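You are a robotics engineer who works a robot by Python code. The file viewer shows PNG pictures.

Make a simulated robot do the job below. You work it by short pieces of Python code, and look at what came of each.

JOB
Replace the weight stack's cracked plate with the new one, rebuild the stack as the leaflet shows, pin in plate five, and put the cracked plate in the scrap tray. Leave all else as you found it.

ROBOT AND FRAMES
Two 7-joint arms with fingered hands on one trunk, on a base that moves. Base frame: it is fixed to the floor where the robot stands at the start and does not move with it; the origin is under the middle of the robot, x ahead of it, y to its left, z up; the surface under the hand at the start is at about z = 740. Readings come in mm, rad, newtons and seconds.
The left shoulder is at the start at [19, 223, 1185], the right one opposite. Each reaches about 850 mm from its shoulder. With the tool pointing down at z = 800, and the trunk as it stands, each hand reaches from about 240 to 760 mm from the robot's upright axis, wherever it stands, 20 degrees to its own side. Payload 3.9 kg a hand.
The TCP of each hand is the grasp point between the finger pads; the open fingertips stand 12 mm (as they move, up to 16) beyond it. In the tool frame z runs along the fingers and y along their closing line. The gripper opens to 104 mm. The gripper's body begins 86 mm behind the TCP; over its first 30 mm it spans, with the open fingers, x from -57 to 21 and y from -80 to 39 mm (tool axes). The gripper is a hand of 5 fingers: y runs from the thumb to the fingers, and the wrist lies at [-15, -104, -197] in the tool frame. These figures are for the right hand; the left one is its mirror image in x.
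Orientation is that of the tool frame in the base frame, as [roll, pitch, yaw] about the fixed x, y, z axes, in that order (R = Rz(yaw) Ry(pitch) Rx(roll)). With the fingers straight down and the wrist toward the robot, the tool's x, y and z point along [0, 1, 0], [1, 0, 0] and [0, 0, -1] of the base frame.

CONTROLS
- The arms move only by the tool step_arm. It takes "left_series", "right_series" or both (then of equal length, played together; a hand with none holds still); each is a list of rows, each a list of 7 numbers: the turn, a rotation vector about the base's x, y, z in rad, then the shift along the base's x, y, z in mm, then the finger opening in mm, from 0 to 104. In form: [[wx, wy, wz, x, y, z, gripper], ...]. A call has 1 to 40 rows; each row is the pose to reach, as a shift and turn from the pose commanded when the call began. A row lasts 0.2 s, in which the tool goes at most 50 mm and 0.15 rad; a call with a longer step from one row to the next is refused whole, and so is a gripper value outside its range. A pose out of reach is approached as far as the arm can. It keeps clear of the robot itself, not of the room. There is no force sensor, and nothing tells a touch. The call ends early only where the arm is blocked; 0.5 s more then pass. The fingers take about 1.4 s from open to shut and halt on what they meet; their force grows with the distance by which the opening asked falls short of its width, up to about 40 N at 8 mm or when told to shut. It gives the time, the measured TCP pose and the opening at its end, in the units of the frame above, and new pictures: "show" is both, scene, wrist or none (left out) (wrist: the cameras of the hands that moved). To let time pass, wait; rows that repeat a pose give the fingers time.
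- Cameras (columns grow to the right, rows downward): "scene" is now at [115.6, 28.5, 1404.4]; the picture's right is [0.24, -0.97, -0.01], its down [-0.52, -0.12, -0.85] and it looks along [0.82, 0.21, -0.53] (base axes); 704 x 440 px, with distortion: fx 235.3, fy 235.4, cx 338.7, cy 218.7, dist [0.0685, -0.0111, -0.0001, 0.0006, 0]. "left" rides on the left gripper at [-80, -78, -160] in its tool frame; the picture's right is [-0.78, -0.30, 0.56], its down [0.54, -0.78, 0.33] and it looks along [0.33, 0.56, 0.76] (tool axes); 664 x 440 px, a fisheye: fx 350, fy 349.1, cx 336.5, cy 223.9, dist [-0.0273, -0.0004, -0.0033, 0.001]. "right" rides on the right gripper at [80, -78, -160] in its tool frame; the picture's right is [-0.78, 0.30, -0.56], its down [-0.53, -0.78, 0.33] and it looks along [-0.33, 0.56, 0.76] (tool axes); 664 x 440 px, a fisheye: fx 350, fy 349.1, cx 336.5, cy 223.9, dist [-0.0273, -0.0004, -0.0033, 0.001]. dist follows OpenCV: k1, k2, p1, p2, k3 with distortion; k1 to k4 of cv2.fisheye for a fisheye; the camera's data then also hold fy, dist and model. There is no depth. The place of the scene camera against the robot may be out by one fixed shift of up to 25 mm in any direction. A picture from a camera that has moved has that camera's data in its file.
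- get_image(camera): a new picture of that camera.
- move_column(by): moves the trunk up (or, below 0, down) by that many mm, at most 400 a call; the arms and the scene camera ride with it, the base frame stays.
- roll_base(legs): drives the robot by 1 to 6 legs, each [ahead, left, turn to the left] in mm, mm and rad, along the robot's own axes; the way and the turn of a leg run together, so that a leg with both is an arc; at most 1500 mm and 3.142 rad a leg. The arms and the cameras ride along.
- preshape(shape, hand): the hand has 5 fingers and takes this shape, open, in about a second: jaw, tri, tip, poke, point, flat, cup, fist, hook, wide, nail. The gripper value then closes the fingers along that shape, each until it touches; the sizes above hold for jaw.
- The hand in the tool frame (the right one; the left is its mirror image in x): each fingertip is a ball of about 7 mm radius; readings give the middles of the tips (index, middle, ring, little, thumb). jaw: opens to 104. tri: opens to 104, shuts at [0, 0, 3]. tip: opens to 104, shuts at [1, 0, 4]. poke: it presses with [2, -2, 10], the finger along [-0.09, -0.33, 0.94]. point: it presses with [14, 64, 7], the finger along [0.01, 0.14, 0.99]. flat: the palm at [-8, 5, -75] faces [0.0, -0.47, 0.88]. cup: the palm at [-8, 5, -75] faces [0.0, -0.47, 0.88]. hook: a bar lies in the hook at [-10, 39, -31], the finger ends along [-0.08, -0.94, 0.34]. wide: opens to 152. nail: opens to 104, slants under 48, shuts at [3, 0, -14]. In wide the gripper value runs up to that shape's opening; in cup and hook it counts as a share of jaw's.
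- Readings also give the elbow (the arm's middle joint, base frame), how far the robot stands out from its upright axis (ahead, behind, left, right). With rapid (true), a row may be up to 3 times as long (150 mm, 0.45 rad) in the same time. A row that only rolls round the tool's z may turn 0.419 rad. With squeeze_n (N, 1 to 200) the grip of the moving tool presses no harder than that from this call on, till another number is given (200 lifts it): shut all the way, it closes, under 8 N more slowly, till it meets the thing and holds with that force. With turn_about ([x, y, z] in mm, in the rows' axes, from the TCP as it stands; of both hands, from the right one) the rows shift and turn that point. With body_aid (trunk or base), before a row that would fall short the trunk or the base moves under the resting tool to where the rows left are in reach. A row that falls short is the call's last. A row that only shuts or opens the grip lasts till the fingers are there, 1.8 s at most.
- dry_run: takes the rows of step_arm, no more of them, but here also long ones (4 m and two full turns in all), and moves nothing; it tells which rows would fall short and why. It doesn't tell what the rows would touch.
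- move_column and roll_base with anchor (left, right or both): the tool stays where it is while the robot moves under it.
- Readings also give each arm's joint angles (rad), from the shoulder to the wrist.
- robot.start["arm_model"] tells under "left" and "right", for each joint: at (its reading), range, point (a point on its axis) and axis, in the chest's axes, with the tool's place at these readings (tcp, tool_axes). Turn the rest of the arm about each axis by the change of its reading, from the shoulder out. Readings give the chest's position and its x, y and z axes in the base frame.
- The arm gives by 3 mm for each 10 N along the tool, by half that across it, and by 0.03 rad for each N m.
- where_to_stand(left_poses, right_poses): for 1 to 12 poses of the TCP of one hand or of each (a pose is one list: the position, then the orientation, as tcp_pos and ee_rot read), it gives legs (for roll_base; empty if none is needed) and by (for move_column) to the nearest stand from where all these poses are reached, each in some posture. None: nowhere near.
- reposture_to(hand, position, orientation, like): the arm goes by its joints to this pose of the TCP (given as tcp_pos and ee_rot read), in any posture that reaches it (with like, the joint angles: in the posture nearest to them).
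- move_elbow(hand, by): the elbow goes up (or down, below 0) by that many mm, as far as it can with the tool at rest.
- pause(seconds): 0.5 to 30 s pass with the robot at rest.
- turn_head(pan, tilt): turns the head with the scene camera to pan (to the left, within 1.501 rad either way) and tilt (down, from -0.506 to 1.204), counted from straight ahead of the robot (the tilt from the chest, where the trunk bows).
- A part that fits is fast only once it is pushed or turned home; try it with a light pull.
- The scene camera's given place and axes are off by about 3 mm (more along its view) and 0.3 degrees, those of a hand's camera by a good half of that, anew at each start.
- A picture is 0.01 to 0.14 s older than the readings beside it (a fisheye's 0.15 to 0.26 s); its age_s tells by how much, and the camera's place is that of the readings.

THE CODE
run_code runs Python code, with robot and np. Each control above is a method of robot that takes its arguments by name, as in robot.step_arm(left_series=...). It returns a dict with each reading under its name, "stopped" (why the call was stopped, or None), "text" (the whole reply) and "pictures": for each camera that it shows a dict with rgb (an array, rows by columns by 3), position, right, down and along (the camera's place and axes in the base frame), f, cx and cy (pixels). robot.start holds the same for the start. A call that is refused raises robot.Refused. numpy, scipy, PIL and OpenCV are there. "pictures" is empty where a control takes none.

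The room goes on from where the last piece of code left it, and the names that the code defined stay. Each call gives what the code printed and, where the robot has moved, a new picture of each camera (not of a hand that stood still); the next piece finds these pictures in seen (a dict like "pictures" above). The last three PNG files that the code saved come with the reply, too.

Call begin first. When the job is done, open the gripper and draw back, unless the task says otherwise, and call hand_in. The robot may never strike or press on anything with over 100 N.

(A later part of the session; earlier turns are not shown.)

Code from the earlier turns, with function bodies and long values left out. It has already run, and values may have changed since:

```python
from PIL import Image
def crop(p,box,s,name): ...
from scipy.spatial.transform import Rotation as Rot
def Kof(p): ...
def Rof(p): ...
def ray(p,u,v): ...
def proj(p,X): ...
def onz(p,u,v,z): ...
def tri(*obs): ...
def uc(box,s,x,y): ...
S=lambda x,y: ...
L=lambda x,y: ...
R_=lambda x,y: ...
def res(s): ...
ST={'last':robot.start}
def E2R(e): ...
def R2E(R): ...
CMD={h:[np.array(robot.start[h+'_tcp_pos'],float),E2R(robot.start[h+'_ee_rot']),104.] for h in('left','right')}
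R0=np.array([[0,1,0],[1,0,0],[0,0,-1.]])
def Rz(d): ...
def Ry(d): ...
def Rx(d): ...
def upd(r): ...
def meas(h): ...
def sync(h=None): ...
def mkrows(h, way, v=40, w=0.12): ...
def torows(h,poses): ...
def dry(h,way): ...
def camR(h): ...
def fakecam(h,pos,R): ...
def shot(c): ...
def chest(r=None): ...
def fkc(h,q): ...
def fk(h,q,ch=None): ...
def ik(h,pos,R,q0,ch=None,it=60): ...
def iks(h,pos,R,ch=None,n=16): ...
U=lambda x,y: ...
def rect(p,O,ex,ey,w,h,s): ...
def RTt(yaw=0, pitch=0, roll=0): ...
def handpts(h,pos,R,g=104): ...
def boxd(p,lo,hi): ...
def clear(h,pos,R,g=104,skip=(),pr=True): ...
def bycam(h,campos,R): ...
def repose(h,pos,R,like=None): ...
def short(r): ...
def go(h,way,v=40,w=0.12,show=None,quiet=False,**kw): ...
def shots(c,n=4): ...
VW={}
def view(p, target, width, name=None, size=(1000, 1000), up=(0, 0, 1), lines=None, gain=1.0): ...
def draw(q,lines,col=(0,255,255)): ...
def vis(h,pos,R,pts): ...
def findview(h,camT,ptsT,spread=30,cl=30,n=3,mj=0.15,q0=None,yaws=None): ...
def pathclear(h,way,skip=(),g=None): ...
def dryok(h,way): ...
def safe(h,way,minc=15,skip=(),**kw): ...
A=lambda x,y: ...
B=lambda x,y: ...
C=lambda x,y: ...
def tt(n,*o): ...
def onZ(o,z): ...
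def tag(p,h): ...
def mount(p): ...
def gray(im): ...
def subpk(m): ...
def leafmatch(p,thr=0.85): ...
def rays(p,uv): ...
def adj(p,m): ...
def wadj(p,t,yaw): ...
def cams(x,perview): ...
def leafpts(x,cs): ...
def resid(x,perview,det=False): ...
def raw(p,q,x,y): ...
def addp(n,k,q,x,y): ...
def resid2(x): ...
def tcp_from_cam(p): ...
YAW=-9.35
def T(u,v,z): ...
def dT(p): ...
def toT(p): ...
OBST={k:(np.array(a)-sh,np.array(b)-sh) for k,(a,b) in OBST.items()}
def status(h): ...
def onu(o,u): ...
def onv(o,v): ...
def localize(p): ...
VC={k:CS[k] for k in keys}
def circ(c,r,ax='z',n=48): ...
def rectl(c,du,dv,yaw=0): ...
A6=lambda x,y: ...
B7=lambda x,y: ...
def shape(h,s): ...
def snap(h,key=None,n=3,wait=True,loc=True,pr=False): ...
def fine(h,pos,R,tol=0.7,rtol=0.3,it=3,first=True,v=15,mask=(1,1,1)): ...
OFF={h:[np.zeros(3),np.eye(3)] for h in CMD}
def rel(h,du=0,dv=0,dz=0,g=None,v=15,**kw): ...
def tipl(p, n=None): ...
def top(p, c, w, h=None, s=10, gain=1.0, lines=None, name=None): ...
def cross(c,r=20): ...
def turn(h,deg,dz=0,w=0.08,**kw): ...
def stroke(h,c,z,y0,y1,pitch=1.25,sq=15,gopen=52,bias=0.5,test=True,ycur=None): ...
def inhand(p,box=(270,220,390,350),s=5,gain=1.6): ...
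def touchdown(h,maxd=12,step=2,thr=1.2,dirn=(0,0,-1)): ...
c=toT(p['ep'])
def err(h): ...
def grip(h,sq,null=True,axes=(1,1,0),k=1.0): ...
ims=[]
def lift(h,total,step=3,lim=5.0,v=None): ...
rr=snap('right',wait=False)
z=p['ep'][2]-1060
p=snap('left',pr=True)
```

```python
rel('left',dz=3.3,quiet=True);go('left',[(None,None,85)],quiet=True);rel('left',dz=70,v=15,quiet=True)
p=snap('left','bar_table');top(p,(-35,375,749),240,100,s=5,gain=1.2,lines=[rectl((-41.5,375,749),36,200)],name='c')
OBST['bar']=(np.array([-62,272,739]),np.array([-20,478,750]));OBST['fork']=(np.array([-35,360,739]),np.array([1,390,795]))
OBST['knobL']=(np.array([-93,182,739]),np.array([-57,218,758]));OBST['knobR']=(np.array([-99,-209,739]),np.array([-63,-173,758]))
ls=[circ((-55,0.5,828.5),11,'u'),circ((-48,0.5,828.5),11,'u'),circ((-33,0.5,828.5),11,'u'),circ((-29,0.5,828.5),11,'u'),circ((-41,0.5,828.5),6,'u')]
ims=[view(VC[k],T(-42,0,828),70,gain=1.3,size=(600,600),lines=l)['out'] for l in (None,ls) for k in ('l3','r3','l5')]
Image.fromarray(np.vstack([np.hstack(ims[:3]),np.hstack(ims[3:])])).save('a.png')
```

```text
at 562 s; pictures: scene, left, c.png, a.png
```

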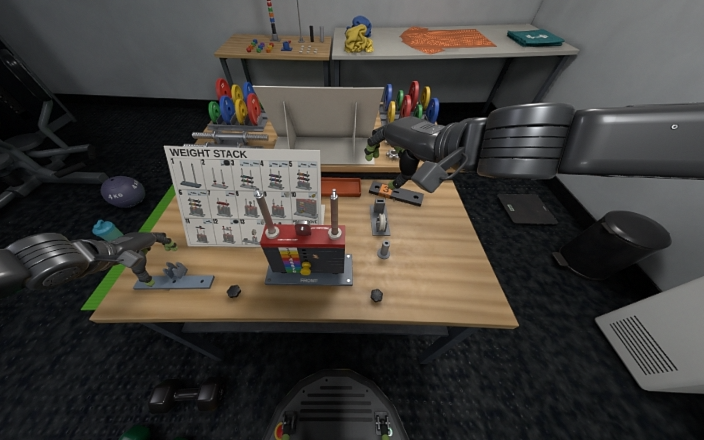

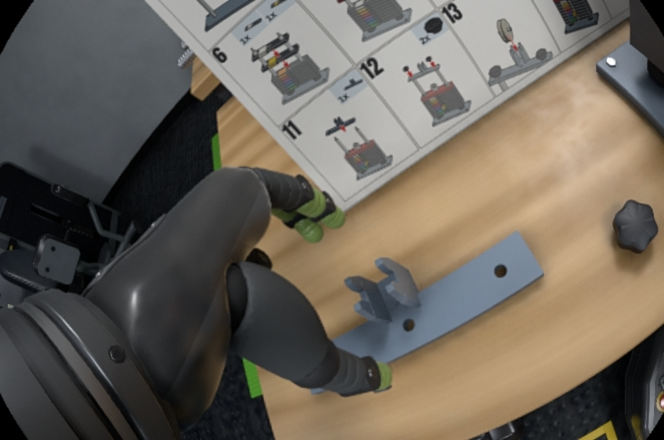

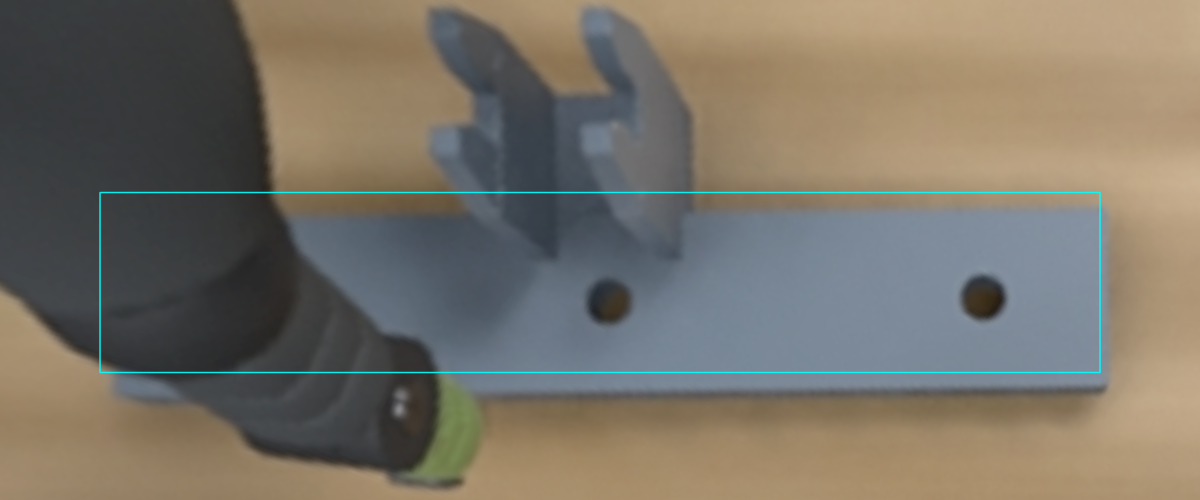

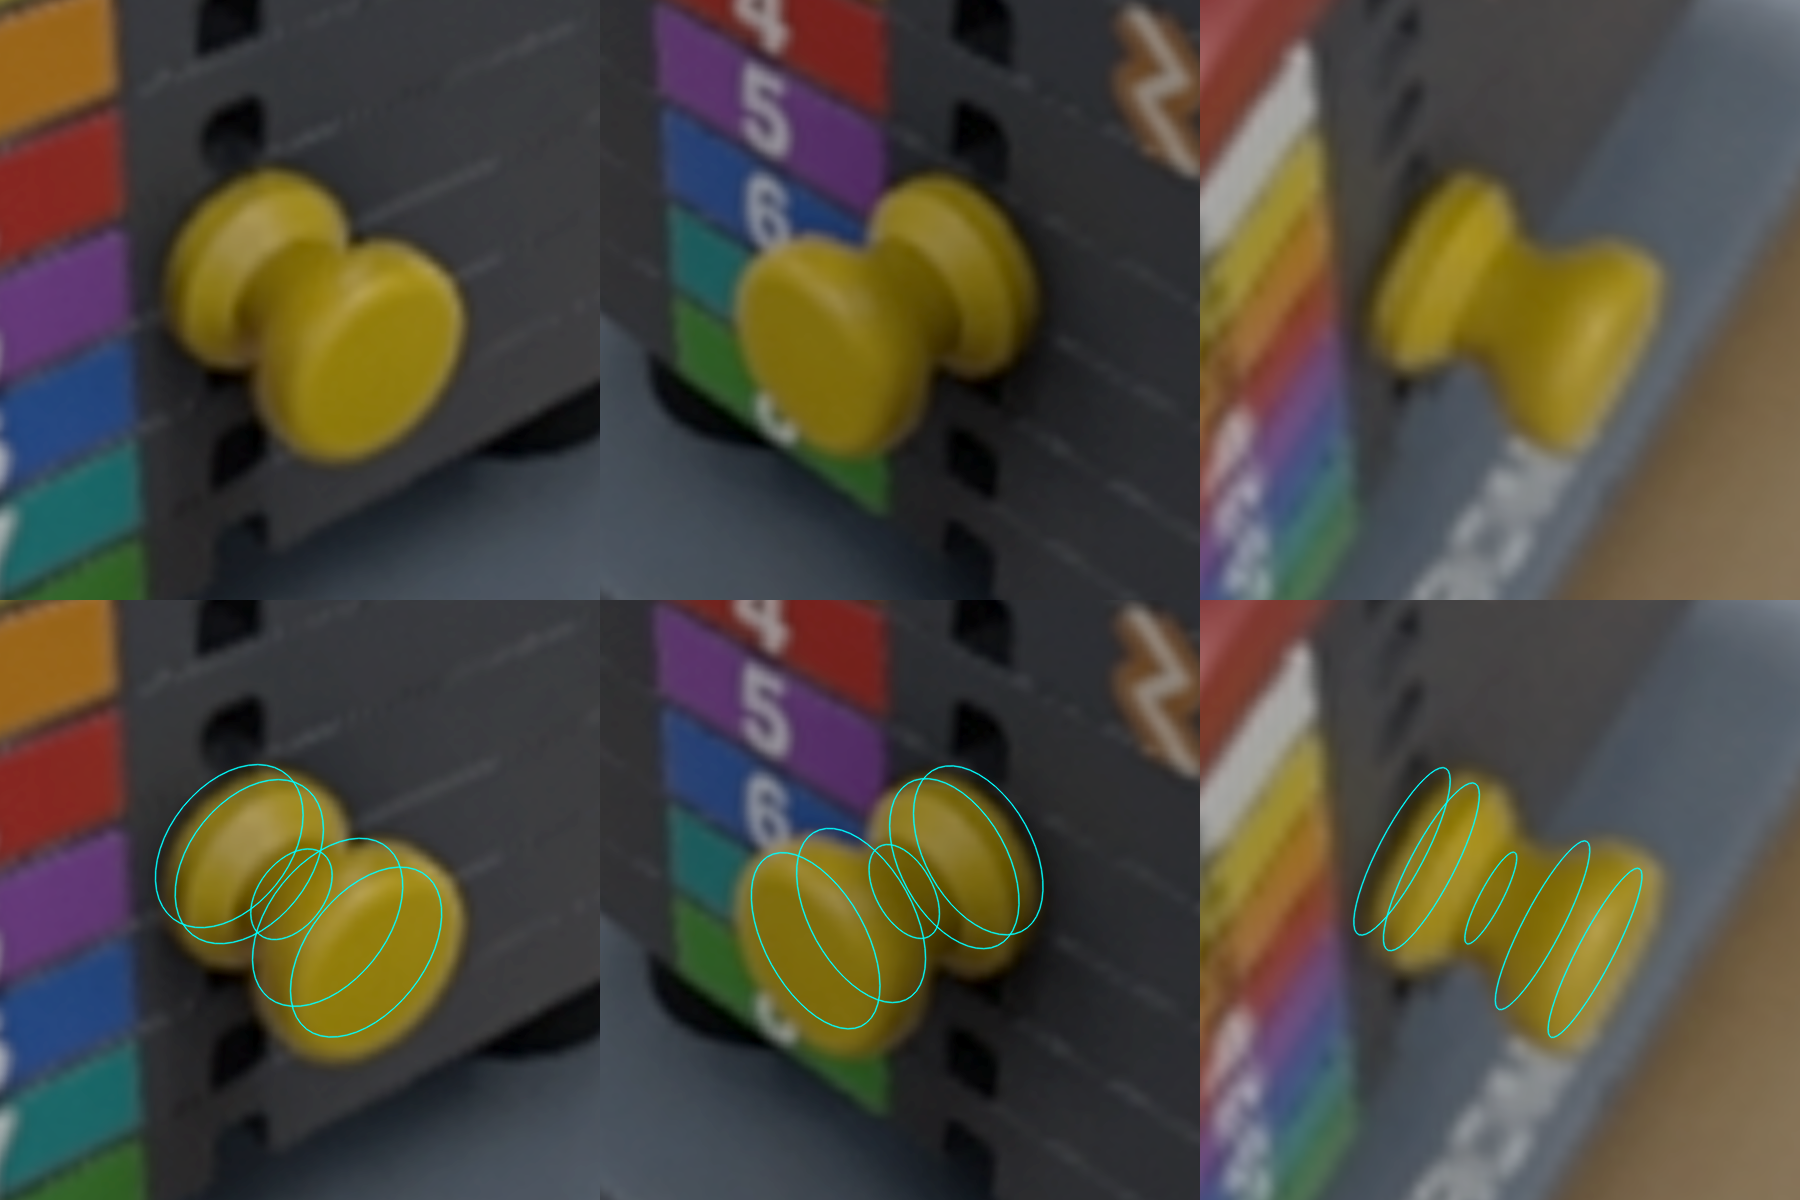

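```python
def Rpin(phi,beta=0,gam=0):
    # tool z along +u; phi=0: y up (fingers on top); phi turns about u; beta tilts about tool y, gam about tool x
    return Rz(YAW)@Rx(phi)@Ry(-90)@R0@Ry(beta)@Rx(gam)
OBST['plates']=(np.array([-28,-100,750]),np.array([28,100,926]))
for h in ('left','right'):
    for phi in range(-180,180,30):
        R=Rpin(phi);p0=T(-48,0,828);p1=T(-125,0,828)
        pts,rad=handpts(h,p0,R,20);w=toT(pts[13]);cam=toT(pts[14])
        o=iks(h,p0,R,n=8);res=[]
        for q,m,el in o[:3]:
            q2,e2,m2,pp=ik(h,p1,R,q);res.append((round(m,2),round(m2,2) if e2<1 else None,q,toT(el)))
        print(h,phi,'y',dT(R[:,1]),'wrist',w,'cam',cam,'clr',clear(h,p0,R,20,skip=('plates',),pr=False))
        for r_ in res[:2]:
            if r_[1] is not None and min(r_[:2])>0.15: print('     ',*r_)
```

```text
left -180 y [ 0.  0. -1.] wrist [-245.  -15.  932.] cam [-213.   80.  906.] clr 37
      0.44 0.33 [ 0.15  0.42 -1.09  2.07 -0.54 -1.36 -1.97] [-372.54  257.9   898.2 ]
left -150 y [ 0.    0.5  -0.87] wrist [-245.    -64.99  910.57] cam [-213.     30.28  935.55] clr 21
      0.43 0.48 [ 0.11  0.24 -1.09  1.91 -0.82 -1.57 -2.39] [-381.81  203.73  881.37]
left -120 y [ 0.    0.87 -0.5 ] wrist [-245.    -97.57  867.01] cam [-213.    -27.55  936.28] clr 18
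      0.33 0.39 [-0.19 -0.07 -0.75  1.7   1.7   1.31  0.32] [-471.75  103.05  879.68]
      0.24 0.26 [-0.02  0.07 -0.96  1.7  -1.26 -1.54 -2.77] [-421.91  148.24  873.27]
left -90 y [0. 1. 0.] wrist [-245. -104.  813.] cam [-213.  -78.  908.] clr 30
      0.33 0.36 [-0.14 -0.07 -0.76  1.49  1.38  1.41  0.15] [-456.63  102.93  877.59]
left -60 y [0.   0.87 0.5 ] wrist [-245.    -82.57  763.01] cam [-213.   -107.55  858.28] clr 20
      0.35 0.38 [-0.12 -0.05 -0.72  1.32  1.06  1.44 -0.05] [-449.76  109.88  876.12]
left -30 y [0.   0.5  0.87] wrist [-245.    -39.01  730.43] cam [-213.   -108.28  800.45] clr 15
      0.41 0.46 [-0.12  0.01 -0.66  1.25  0.75  1.4  -0.3 ] [-450.46  130.39  874.86]
left 0 y [ 0. -0.  1.] wrist [-245.   15.  724.] cam [-213.  -80.  750.] clr 13
      0.49 0.61 [-0.17  0.09 -0.57  1.31  0.45  1.24 -0.54] [-464.13  158.12  876.72]
left 30 y [ 0.   -0.5   0.87] wrist [-245.     64.99  745.43] cam [-213.    -30.28  720.45] clr 20
      0.54 0.74 [-0.25  0.14 -0.42  1.47  0.08  0.96 -0.7 ] [-490.97  176.64  883.11]
left 60 y [ 0.   -0.87  0.5 ] wrist [-245.     97.57  788.99] cam [-213.     27.55  719.72] clr 40
      0.56 0.66 [-0.34  0.16 -0.3   1.68 -0.39  0.64 -0.71] [-516.77  185.42  891.18]
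left 90 y [ 0. -1.  0.] wrist [-245.  104.  843.] cam [-213.   78.  748.] clr 41
      0.62 0.51 [-0.35  0.28 -0.37  1.9  -0.97  0.26 -0.5 ] [-518.17  223.52  899.5 ]
left 120 y [ 0.   -0.87 -0.5 ] wrist [-245.     82.57  892.99] cam [-213.    107.55  797.72] clr 46
      0.45 0.34 [ 0.08  0.71 -1.02  2.06 -0.73 -0.52 -0.77] [-395.81  341.34  942.32]
      0.45 0.34 [-0.22  0.47 -0.61  2.06 -0.17 -0.35 -1.59] [-476.91  277.77  908.59]
left 150 y [ 0.   -0.5  -0.87] wrist [-245.     39.01  925.57] cam [-213.    108.28  855.55] clr 38
      0.38 0.27 [ 0.01  0.53 -0.92  2.13 -0.41 -0.91 -1.65] [-410.98  292.49  910.25]
      0.17 0.27 [ 0.21  0.63 -1.15  2.13  2.7   1.    1.73] [-361.07  319.22  931.85]
right -180 y [ 0.  0. -1.] wrist [-245.   15.  932.] cam [-213.  -80.  906.] clr 37
      0.35 0.34 [ 0.23 -0.05 -1.22  1.68 -0.69 -1.47 -1.94] [-338.62 -269.21  883.98]
right -150 y [ 0.    0.5  -0.87] wrist [-245.    -39.01  925.57] cam [-213.   -108.28  855.55] clr 38
      0.5 0.52 [ 0.19  0.1  -1.17  1.82 -0.6  -1.13 -1.55] [-351.39 -319.29  879.58]
      0.38 0.43 [-0.01 -0.   -0.97  1.82  2.48  0.99  1.37] [-411.56 -287.22  873.76]
right -120 y [ 0.    0.87 -0.5 ] wrist [-245.    -82.57  892.99] cam [-213.   -107.55  797.72] clr 46
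      0.51 0.58 [-0.05  0.11 -0.92  1.83 -0.67 -0.56 -1.29] [-425.2  -326.12  874.17]
      0.45 0.57 [ 0.05  0.18 -1.04  1.83  2.42  0.65  2.03] [-392.43 -347.42  876.75]
right -90 y [0. 1. 0.] wrist [-245. -104.  843.] cam [-213.  -78.  748.] clr 41
      0.63 0.7 [ 0.03  0.23 -1.03  1.71 -1.57 -0.4   0.14] [-399.29 -363.02  878.8 ]
      0.39 0.39 [-0.23 -0.01 -0.65  1.71  0.03  0.06 -1.76] [-481.43 -290.71  880.66]
right -60 y [0.   0.87 0.5 ] wrist [-245.    -97.57  788.99] cam [-213.    -27.55  719.72] clr 40
      0.68 0.7 [ 0.35  0.28 -1.48  1.49 -1.83 -0.99  1.06] [-308.41 -373.39  898.28]
      0.37 0.49 [-0.19 -0.03 -0.65  1.49  0.03  0.55 -1.33] [-468.36 -282.45  878.64]
right -30 y [0.   0.5  0.87] wrist [-245.    -64.99  745.43] cam [-213.     30.28  720.45] clr 20
      0.37 0.47 [-0.03 -0.03 -0.86  1.2   0.46  1.05 -1.2 ] [-416.73 -279.16  874.3 ]
right 0 y [ 0. -0.  1.] wrist [-245.  -15.  724.] cam [-213.   80.  750.] clr 13
      0.23 0.29 [ 0.09 -0.17 -0.96  0.91  0.7   1.48 -0.85] [-382.22 -233.63  882.65]
right 30 y [ 0.   -0.5   0.87] wrist [-245.     39.01  730.43] cam [-213.    108.28  800.45] clr 15
right 60 y [ 0.   -0.87  0.5 ] wrist [-245.     82.57  763.01] cam [-213.    107.55  858.28] clr 20
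right 90 y [ 0. -1.  0.] wrist [-245.  104.  813.] cam [-213.   78.  908.] clr 30
right 120 y [ 0.   -0.87 -0.5 ] wrist [-245.     97.57  867.01] cam [-213.     27.55  936.28] clr 18
right 150 y [ 0.   -0.5  -0.87] wrist [-245.     64.99  910.57] cam [-213.    -30.28  935.55] clr 21
      0.19 0.18 [ 0.21 -0.21 -1.19  1.44 -0.93 -1.65 -2.3 ] [-349.57 -218.64  891.37]
at 562 s; pictures: none, as the robot has not moved
```

```python
OBSL=(T(-67,165,875),RTt(-13,27,-15))
safe('left',[(T(-40,300,880),RTt(-5,15,-5)),OBSL],v=35)
RP=Rpin(-120)
way=[(T(-20,-250,980),RTt(40,20)),(T(-90,-150,880),Rot.from_rotvec(0.5*Rot.from_matrix(RP@RTt(40,20).T).as_rotvec()).as_matrix()@RTt(40,20)),(T(-110,-40,840),RP),(T(-100,0,828),RP)]
pathclear('right',way);dryok('right',way+[(T(-48,0,828),RP),(T(-135,0,828),RP)])
```

```text
min clear 27 at [-31.6  364.85 829.47]
clear {'fork': (27, 1)}
every row is in reach
left t 564.6 T [-64.12 167.25 875.4 ] err [2.88 2.25 0.4 ] rot [-0.2  -0.03  0.32] g 86.1 q [ 1.16  1.42 -2.    2.28 -0.71 -0.64  2.24]
min clear 33 at [ -91.54 -141.54  876.92]
clear {'plates': (33, 2), 'rodR': (58, 2)}
every row is in reach
at 565 s; pictures: scene, left
```

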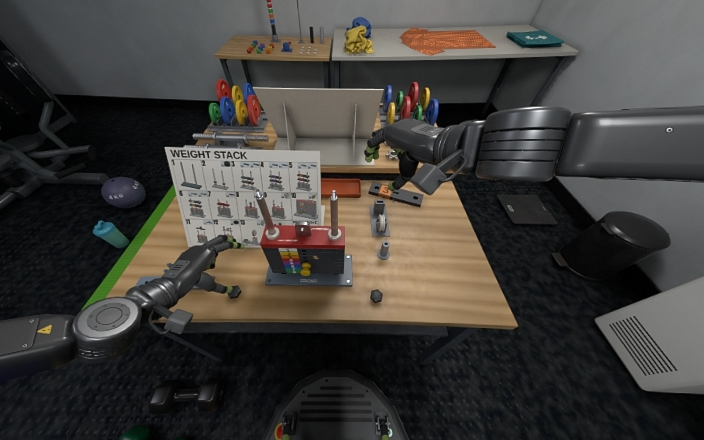

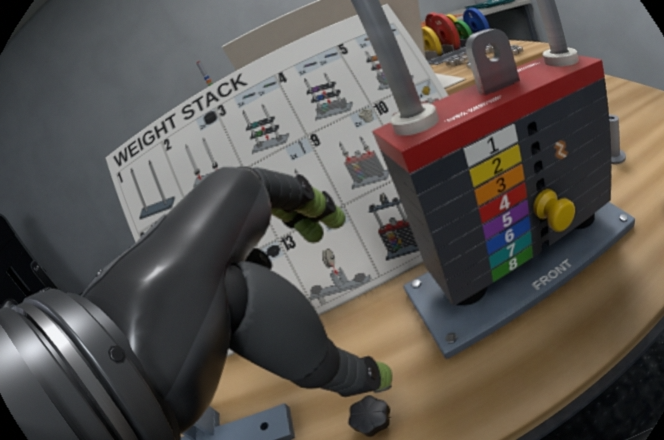

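```python
go('right',[(None,None,48)],quiet=True)
go('right',way,v=30)
OFF['right']=[np.zeros(3),np.eye(3)]
p=fine('right',T(-80,0,827.8),RP)
l=snap('left',wait=False)
def pinl(c,d=np.array([1.,0,0])):
    return [circ(np.array(c)+d*a,r,'u') for a,r in ((0,11),(3.5,13),(15,8),(24,13),(27,13))]
ls=pinl((-57,0,827.8))+tipl(p)
view(l,T(-55,0,828),130,'a',gain=1.4,lines=ls,size=(800,800));view(p,T(-55,0,828),130,'b',gain=1.4,lines=ls,size=(800,800));
```

```text
right t 571.3 T [-99.74   1.97 828.1 ] err [0.26 1.97 0.1 ] rot [ 0.16 -0.08 -0.14] g 47.1 q [ 0.88  0.18 -2.1   1.91 -0.64 -1.42 -0.22]
 fine right feat 0 err [0.02 0.96 0.67] rot [ 0.12 -0.01 -0.14]
 fine right feat 0 err [ 0.11  1.39 -0.09] rot [ 0.18  0.01 -0.08]
 fine right feat 0 err [-0.11 -0.61  0.38] rot [-0.37 -0.08 -0.1 ]
 fine right feat 9 err [-1.85  0.14 -0.73] rot [-0.01 -0.1   0.57]
at 575 s; pictures: scene, right, a.png, b.png
```

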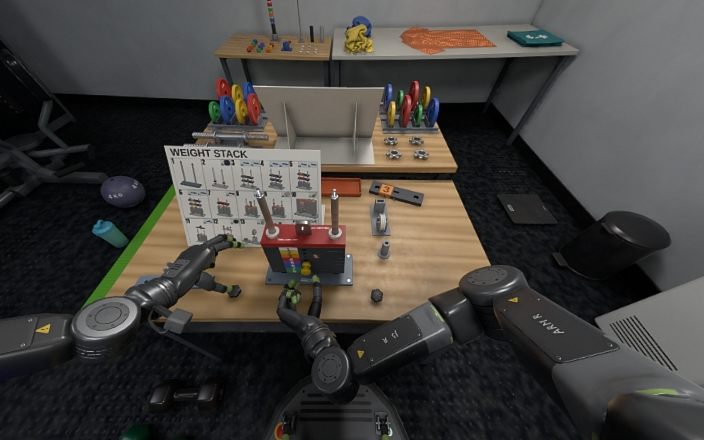

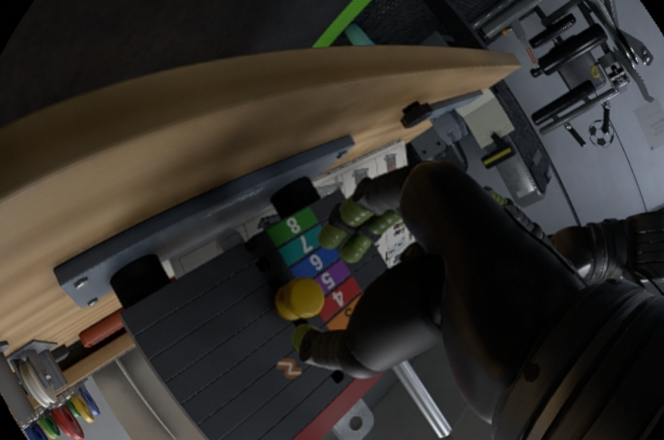

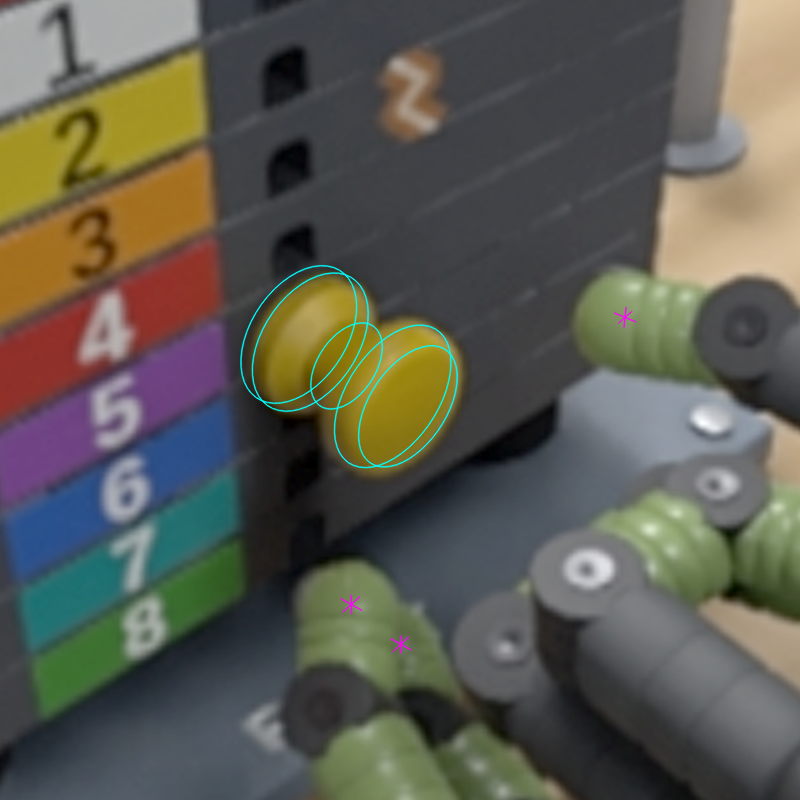

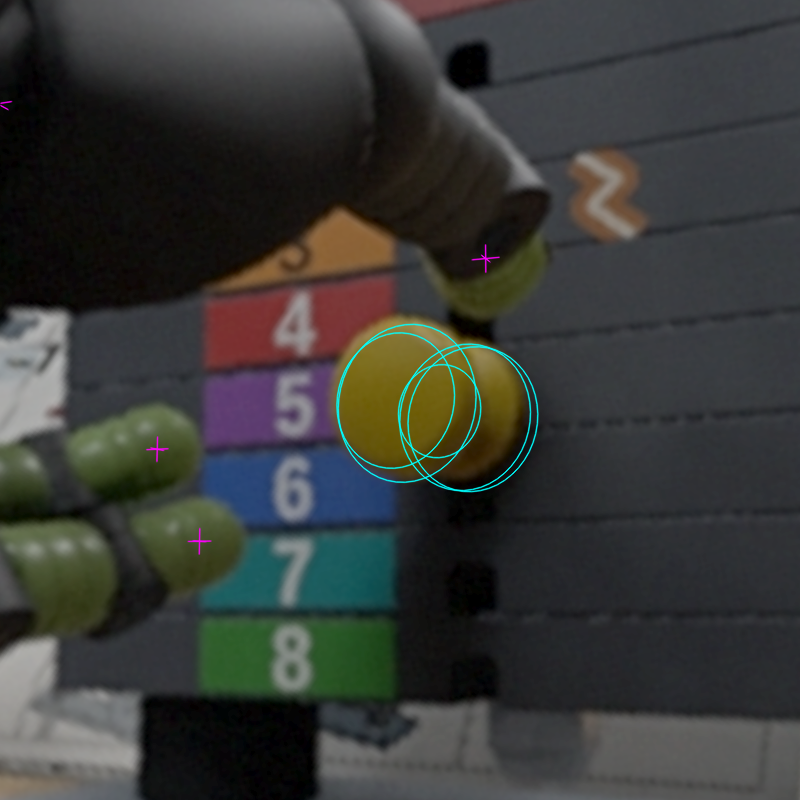

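```python
_loc=localize
def localize(p):
    q,k,m=_loc(p)
    return (q,k,m) if k>=14 else (p,0,0)
p=fine('right',T(-50,0.4,828.2),RP,v=8,it=2,rtol=0.45)
grip('right',12,axes=(0,1,1))
l=snap('left');ims=[view(l,T(-55,0,828),110,gain=1.4,size=(650,650))['out']]
def pull(h,d,total,step=3,lim=4.0):
    d=np.array(d,float);done=0;log=[]
    while done<total-1e-6:
        s=min(step,total-done);rel(h,*(d*s),v=max(1.5,step/3),quiet=True);done+=s
        e,r_=err(h);e=e-ST['e0'+h][0];log.append(np.round(e,1).tolist())
        if e@d<-lim: print('BLOCK?',log);return False
    print(log);return True
pull('right',(-1,0,0),9)
l=snap('left');ims.append(view(l,T(-55,0,828),110,gain=1.4,size=(650,650))['out'])
Image.fromarray(np.hstack(ims)).save('a.png')
```

```text
fine right feat 0 err [-0.34 -0.8   0.21] rot [ 0.07 -0.07  0.4 ]
 fine right feat 0 err [ 0.25 -1.26 -0.24] rot [-0.02  0.42 -0.11]
 fine right feat 0 err [ 0.39 -0.4  -0.13] rot [-0.03 -0.05 -0.18]
grip 10.9 defl [-0.06  0.39  0.1 ] [ 0.   -0.06  0.07] [[8.2, 9.4, 3.6], [-8.9, 11.2, 3.9], [-25.6, -7.2, -59.5], [-36.3, -6.9, -66.5], [-0.3, -17.4, 3.2]]
[[1.2, 0.5, 0.0], [0.6, -0.6, -0.3], [2.5, 0.3, -2.1]]
at 586 s; pictures: scene, right, a.png
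```

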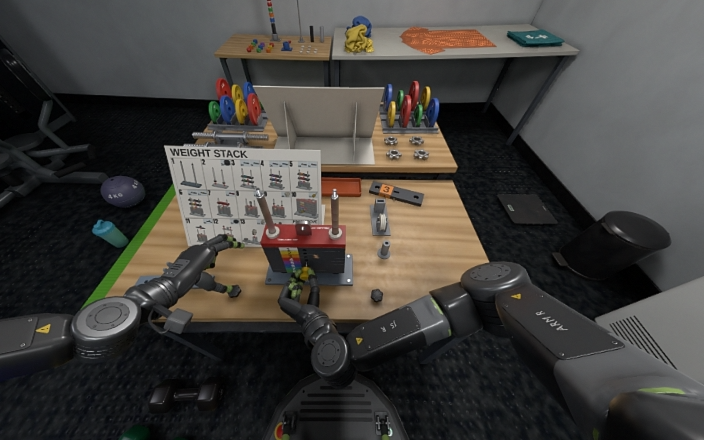

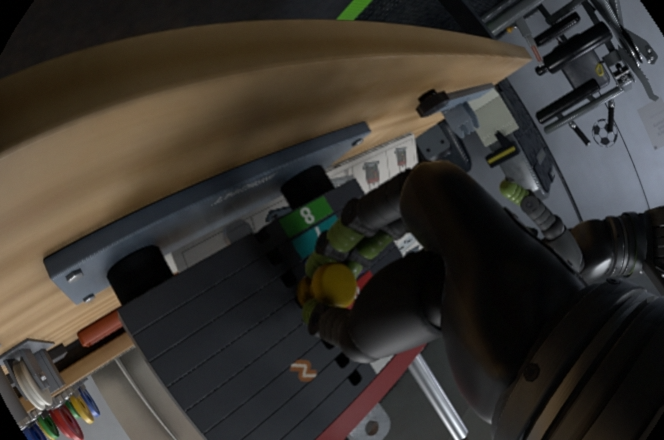

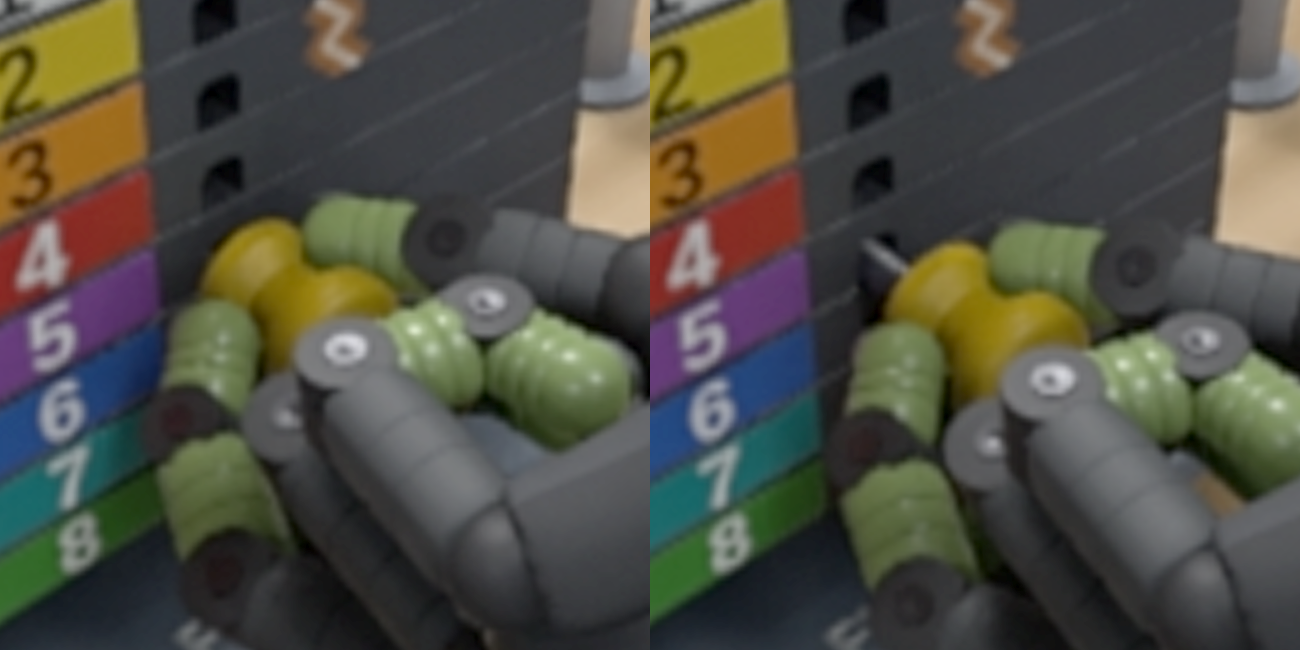

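```python
pull('right',(-1,0,0),30,5)
l=snap('left');p=snap('right',wait=False,pr=True);print(p['tips'])
ls=[[T(-110,0.3,827.8),T(-20,0.3,827.8)]]
view(l,T(-60,0,828),110,'a',gain=1.4,size=(800,700),lines=ls);view(p,T(-60,0,828),110,'b',gain=1.8,size=(800,700),lines=ls);
```

```text
[[-1.7, 1.7, 0.2], [-0.1, 0.7, -1.4], [1.6, 0.6, -0.9], [1.9, 1.0, -0.8], [-0.9, 0.5, -0.4], [0.3, -1.1, -0.7]]
 snap right feat 0 cam [-88.36   0.3  827.57] read [-88.53  -0.24 826.8 ] cmd [-88.94   0.67 827.42]
[[  9.    9.    4.9]
 [ -9.3  10.8   4.2]
 [-24.6  -4.4 -65.3]
 [-36.8  -6.1 -69.8]
 [  0.7 -16.9   3. ]]
at 592 s; pictures: scene, right, a.png, b.png
```

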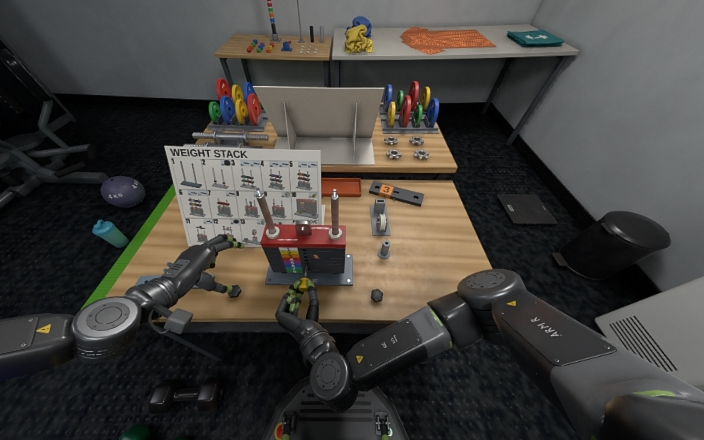

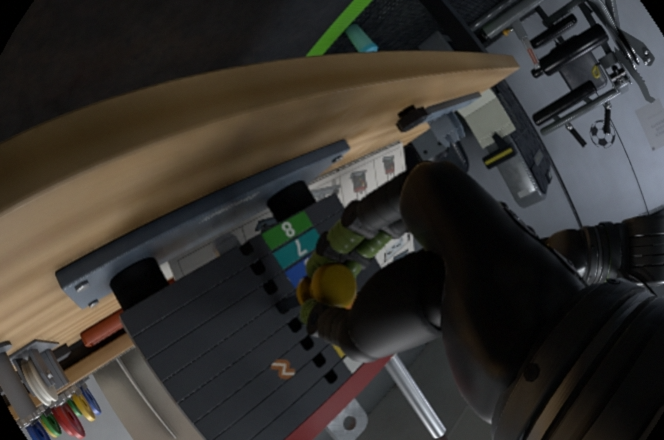

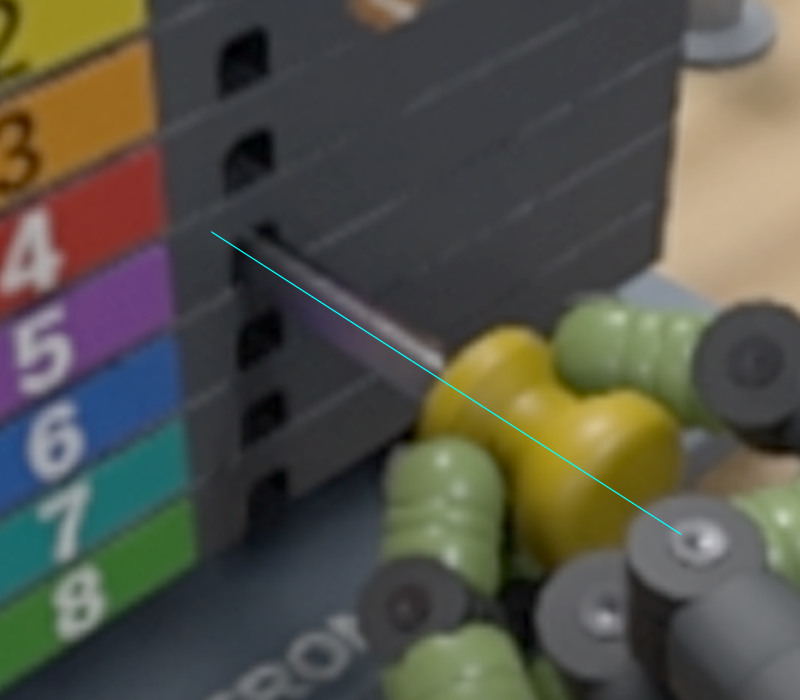

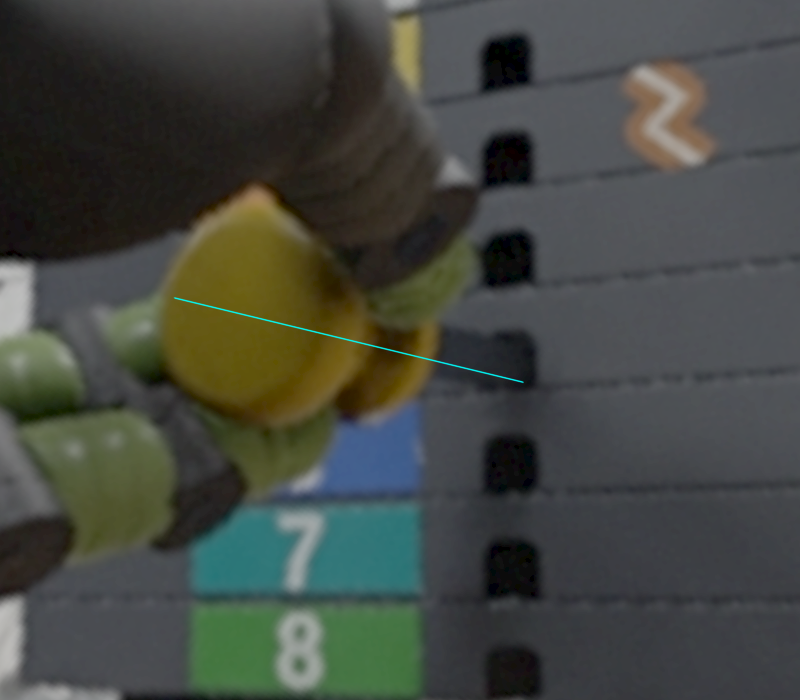

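```python
ims=[]
for d in (12,12,12):
    pull('right',(-1,0,0),d,4)
    l=snap('left');ims.append(view(l,T(-70,0,828),130,gain=1.4,size=(650,600),lines=ls)['out'])
Image.fromarray(np.hstack(ims)).save('a.png');status('right');print(ST['last']['right_fingertips'])
```

```text
[[1.2, -0.2, -0.2], [0.1, -0.3, -2.8], [0.3, 0.1, -1.0]]
[[-0.2, -0.4, -0.6], [0.5, -0.5, -0.7], [0.7, -0.3, -0.8]]
[[-0.2, -0.1, -0.1], [0.6, -0.8, -0.9], [0.7, -1.0, 0.0]]
right t 602.3 T [-124.07   -0.42  827.1 ] err [ 0.87 -1.09 -0.32] rot [0.02 0.03 0.16] g 11.6 q [ 0.76  0.21 -2.04  1.93 -0.72 -1.41 -0.31]
[[9.0, 9.0, 4.9], [-7.7, 10.4, 4.5], [-24.6, -4.4, -65.3], [-36.8, -6.1, -69.8], [0.5, -16.1, 3.0]]
at 602 s; pictures: scene, right, a.png
```

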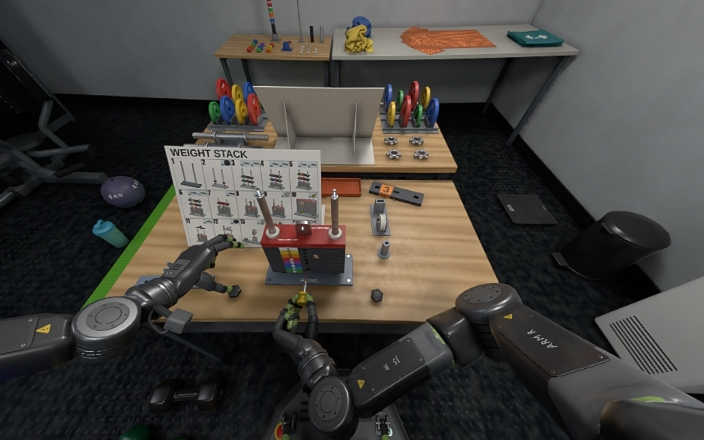

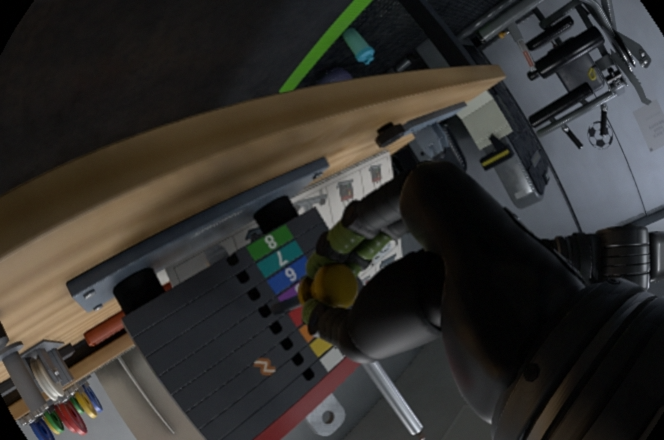

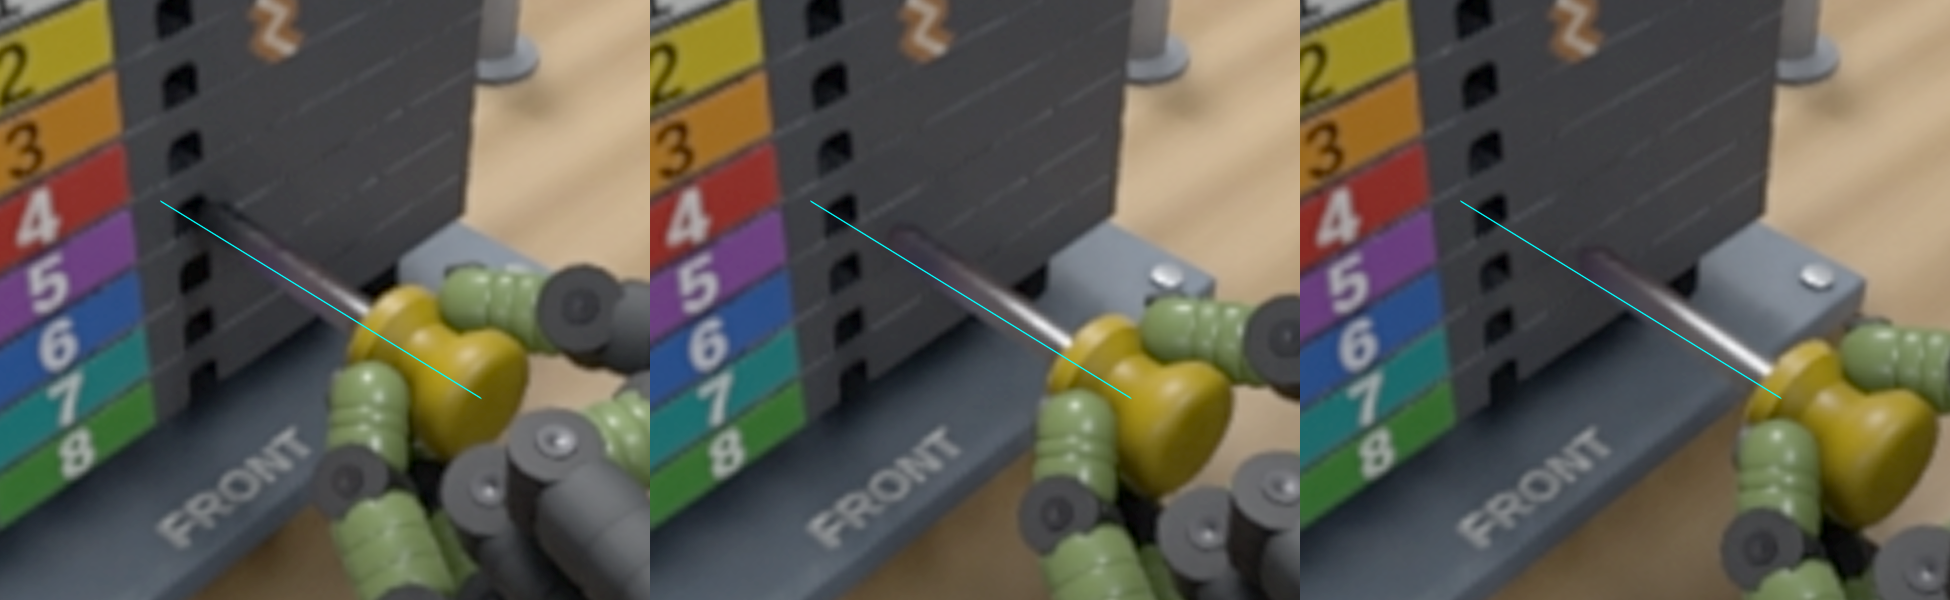

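```python
way=[(T(-120,-30,850),RP),(T(-90,-70,880),RTt(60))]
safe('right',way,v=10,w=0.1)
p=snap('right',pr=True);l=snap('left',wait=False)
c=p['ep']+p['eR']@[0,0,45]
view(l,c,110,'a',gain=1.3,size=(700,700));view(p,c,110,'b',gain=1.5,size=(700,700));
```

```text
min clear -1 at [-90. -70. 880.]
clear {'plates': (-1, 8), 'rodR': (13, 10)}
Traceback (most recent call last):
  File "code65", line 3, in <module>
    safe('right',way,v=10,w=0.1)
    ~~~~^^^^^^^^^^^^^^^^^^^^^^^^
  File "code18", line 8, in safe
    if pathclear(h,way,skip)<minc: raise RuntimeError('too close')
                                   ^^^^^^^^^^^^^^^^^^^^^^^^^^^^^^^
RuntimeError: too close
at 602 s; pictures: none, as the robot has not moved
```

```python
way=[(T(-125,-60,850),RP),(T(-105,-135,865),RTt(60))]
safe('right',way,v=10,w=0.1)
p=snap('right',pr=True);l=snap('left',wait=False)
c=p['ep']+p['eR']@[0,0,45]
view(l,c,110,'a',gain=1.3,size=(700,700));view(p,c,110,'b',gain=1.5,size=(700,700));
```

```text
min clear 23 at [-105. -135.  865.]
clear {'plates': (23, 10), 'rodR': (45, 10)}
every row is in reach
right t 607.9 T [-103.05 -137.93  865.9 ] err [ 1.95 -2.93  0.9 ] rot [-0.13  0.07 -0.33] g 11.5 q [ 0.81  0.79 -1.22  2.24  0.82 -1.08  0.31]
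 snap right feat 40 cam [-101.14 -136.88  865.04] read [-102.86 -137.9   866.  ] cmd [-105. -135.  865.]
at 608 s; pictures: scene, right, a.png, b.png
```

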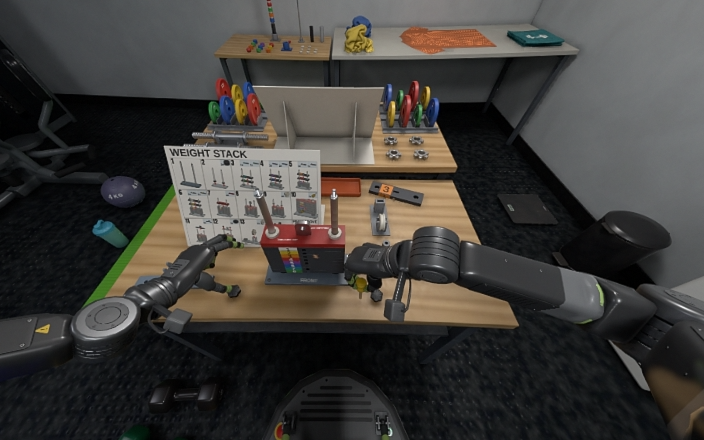

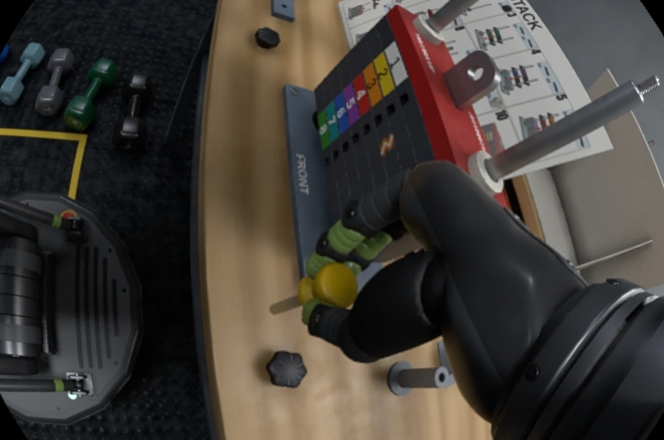

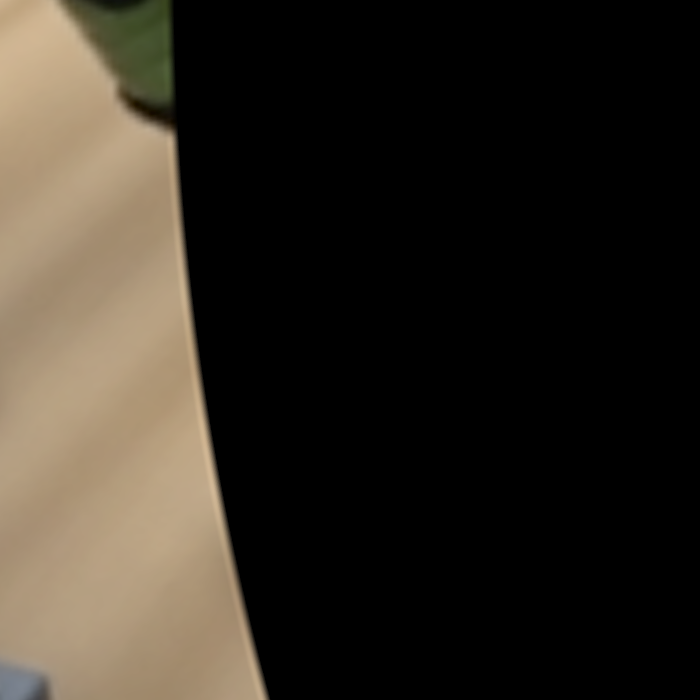

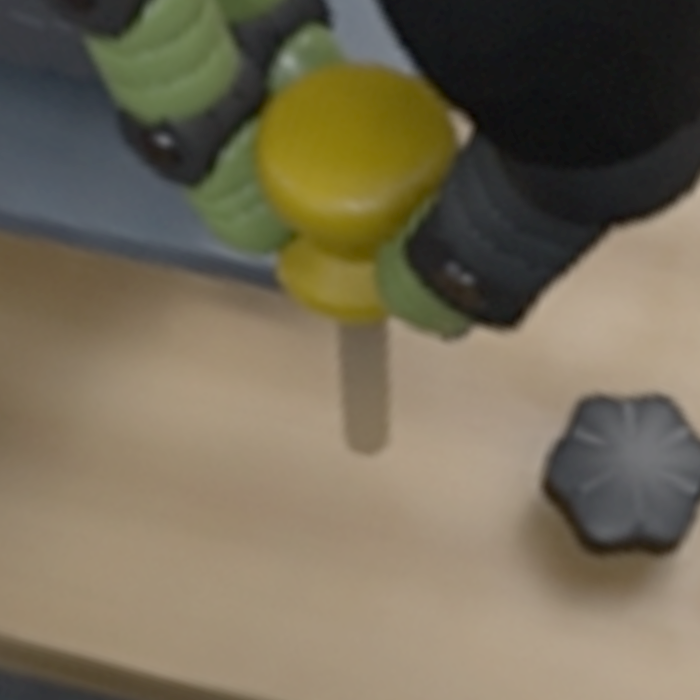

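```python
qb=VW['b'];pR=p
OBST['armR']=(np.array([-20,-330,800]),np.array([130,-170,1100]))
oL=findview('left',(-200,-50,960),[(59,-226,790),(59,-226,880),(59,-240,830)],n=3,spread=35,yaws=(0,100))
OBST.pop('armR')
```

```text
tcp [-143.83 -156.53  800.29] ypr [-62.87  13.43 -29.16] cam [-195.44  -58.66  958.04] q [ 1.25  0.48 -2.07  1.85  0.3  -0.13  1.42] elbow [-141.32  278.7  1093.01]
tcp [-126.06  -71.78  806.2 ] ypr [-75.02  -8.9    0.69] cam [-216.35  -43.96  974.13] q [ 1.15  0.55 -1.72  2.03  0.91 -0.94  0.28] elbow [-159.83  297.93 1074.88]
tcp [-33.39 -18.99 933.75] ypr [-6.95 48.64 -5.38] cam [-210.44  -71.09  989.12] q [ 0.38  0.63 -1.24  2.28 -0.89 -1.26  1.44] elbow [-318.67  318.51  944.14]
at 608 s; pictures: none, as the robot has not moved
```

```python
OBST['post']=(np.array([42,-243,740]),np.array([76,-209,800]))
safe('right',[(T(-60,-226,890),RTt(60)),(T(59,-226,885),RTt(60))],v=20)
OFF['right']=[np.zeros(3),np.eye(3)]
PO=(T(-120,-20,845),RTt(-65,0,0))
print(vis('left',*PO,[T(59,-226,790),T(59,-226,880)]))
safe('left',[(T(-115,120,860),RTt(-40,10,-5)),PO],v=30)
p=fine('right',T(59,-226,875),RTt(60),it=1)
l=snap('left',wait=False)
ls=[circ((59,-226,799.4),4.75),circ((59,-226,799.4),11)]
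view(l,T(59,-226,815),90,'a',gain=1.3,size=(700,700),lines=ls);view(p,T(59,-226,815),90,'b',gain=1.3,size=(700,700),lines=ls);
```

```text
min clear 32 at [ -98.57 -148.    868.57]
clear {'plates': (32, 10), 'rodR': (51, 10)}
every row is in reach
right t 611.8 T [  59.15 -225.64  883.9 ] err [ 0.15  0.36 -1.1 ] rot [-0.14 -0.05 -0.22] g 10.0 q [ 1.01  0.81 -1.13  1.7   1.36 -0.99 -0.29]
True
min clear 13 at [-116.   92.  857.]
clear {'plates': (13, 8), 'rodL': (35, 8)}
Traceback (most recent call last):
  File "code68", line 7, in <module>
    safe('left',[(T(-115,120,860),RTt(-40,10,-5)),PO],v=30)
    ~~~~^^^^^^^^^^^^^^^^^^^^^^^^^^^^^^^^^^^^^^^^^^^^^^^^^^^
  File "code18", line 8, in safe
    if pathclear(h,way,skip)<minc: raise RuntimeError('too close')
                                   ^^^^^^^^^^^^^^^^^^^^^^^^^^^^^^^
RuntimeError: too close
at 612 s; pictures: scene, right
```

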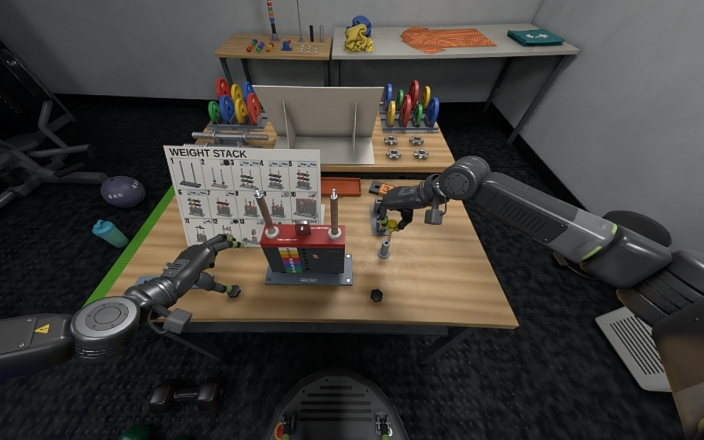

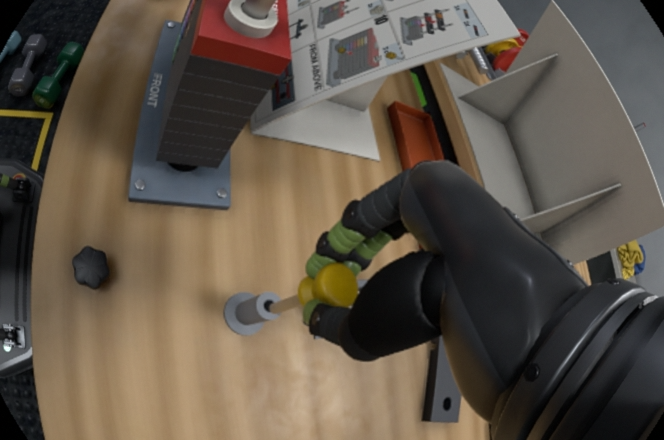

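```python
PO=(T(-130,-30,825),RTt(-68,0,0))
print(vis('left',*PO,[T(59,-226,790),T(59,-226,880)]))
safe('left',[(T(-115,170,850),RTt(-40,5,-5),40),(T(-135,100,825),RTt(-60,0,0)),PO],v=30)
p=fine('right',T(59,-226,875),RTt(60),it=1)
l=snap('left',wait=False)
ls=[circ((59,-226,799.4),4.75),circ((59,-226,799.4),11)]
view(l,T(59,-226,815),90,'a',gain=1.3,size=(700,700),lines=ls);view(p,T(59,-226,815),90,'b',gain=1.3,size=(700,700),lines=ls);
```

```text
True
min clear 34 at [-131.67  111.67  829.17]
clear {'plates': (34, 10), 'rodL': (57, 10)}
every row is in reach
left t 615.9 T [-129.92  -30.77  824.5 ] err [ 0.08 -0.77 -0.5 ] rot [-0.05  0.23  0.07] g 38.7 q [ 1.37  0.75 -2.    2.19  0.7  -0.64  0.61]
 fine right feat 19 err [-1.27  1.98 -1.4 ] rot [ 0.    0.11 -0.13]
 fine right feat 17 err [-0.44 -0.89  0.7 ] rot [ 0.02  0.11 -0.11]
at 619 s; pictures: scene, right, left, a.png, b.png
```

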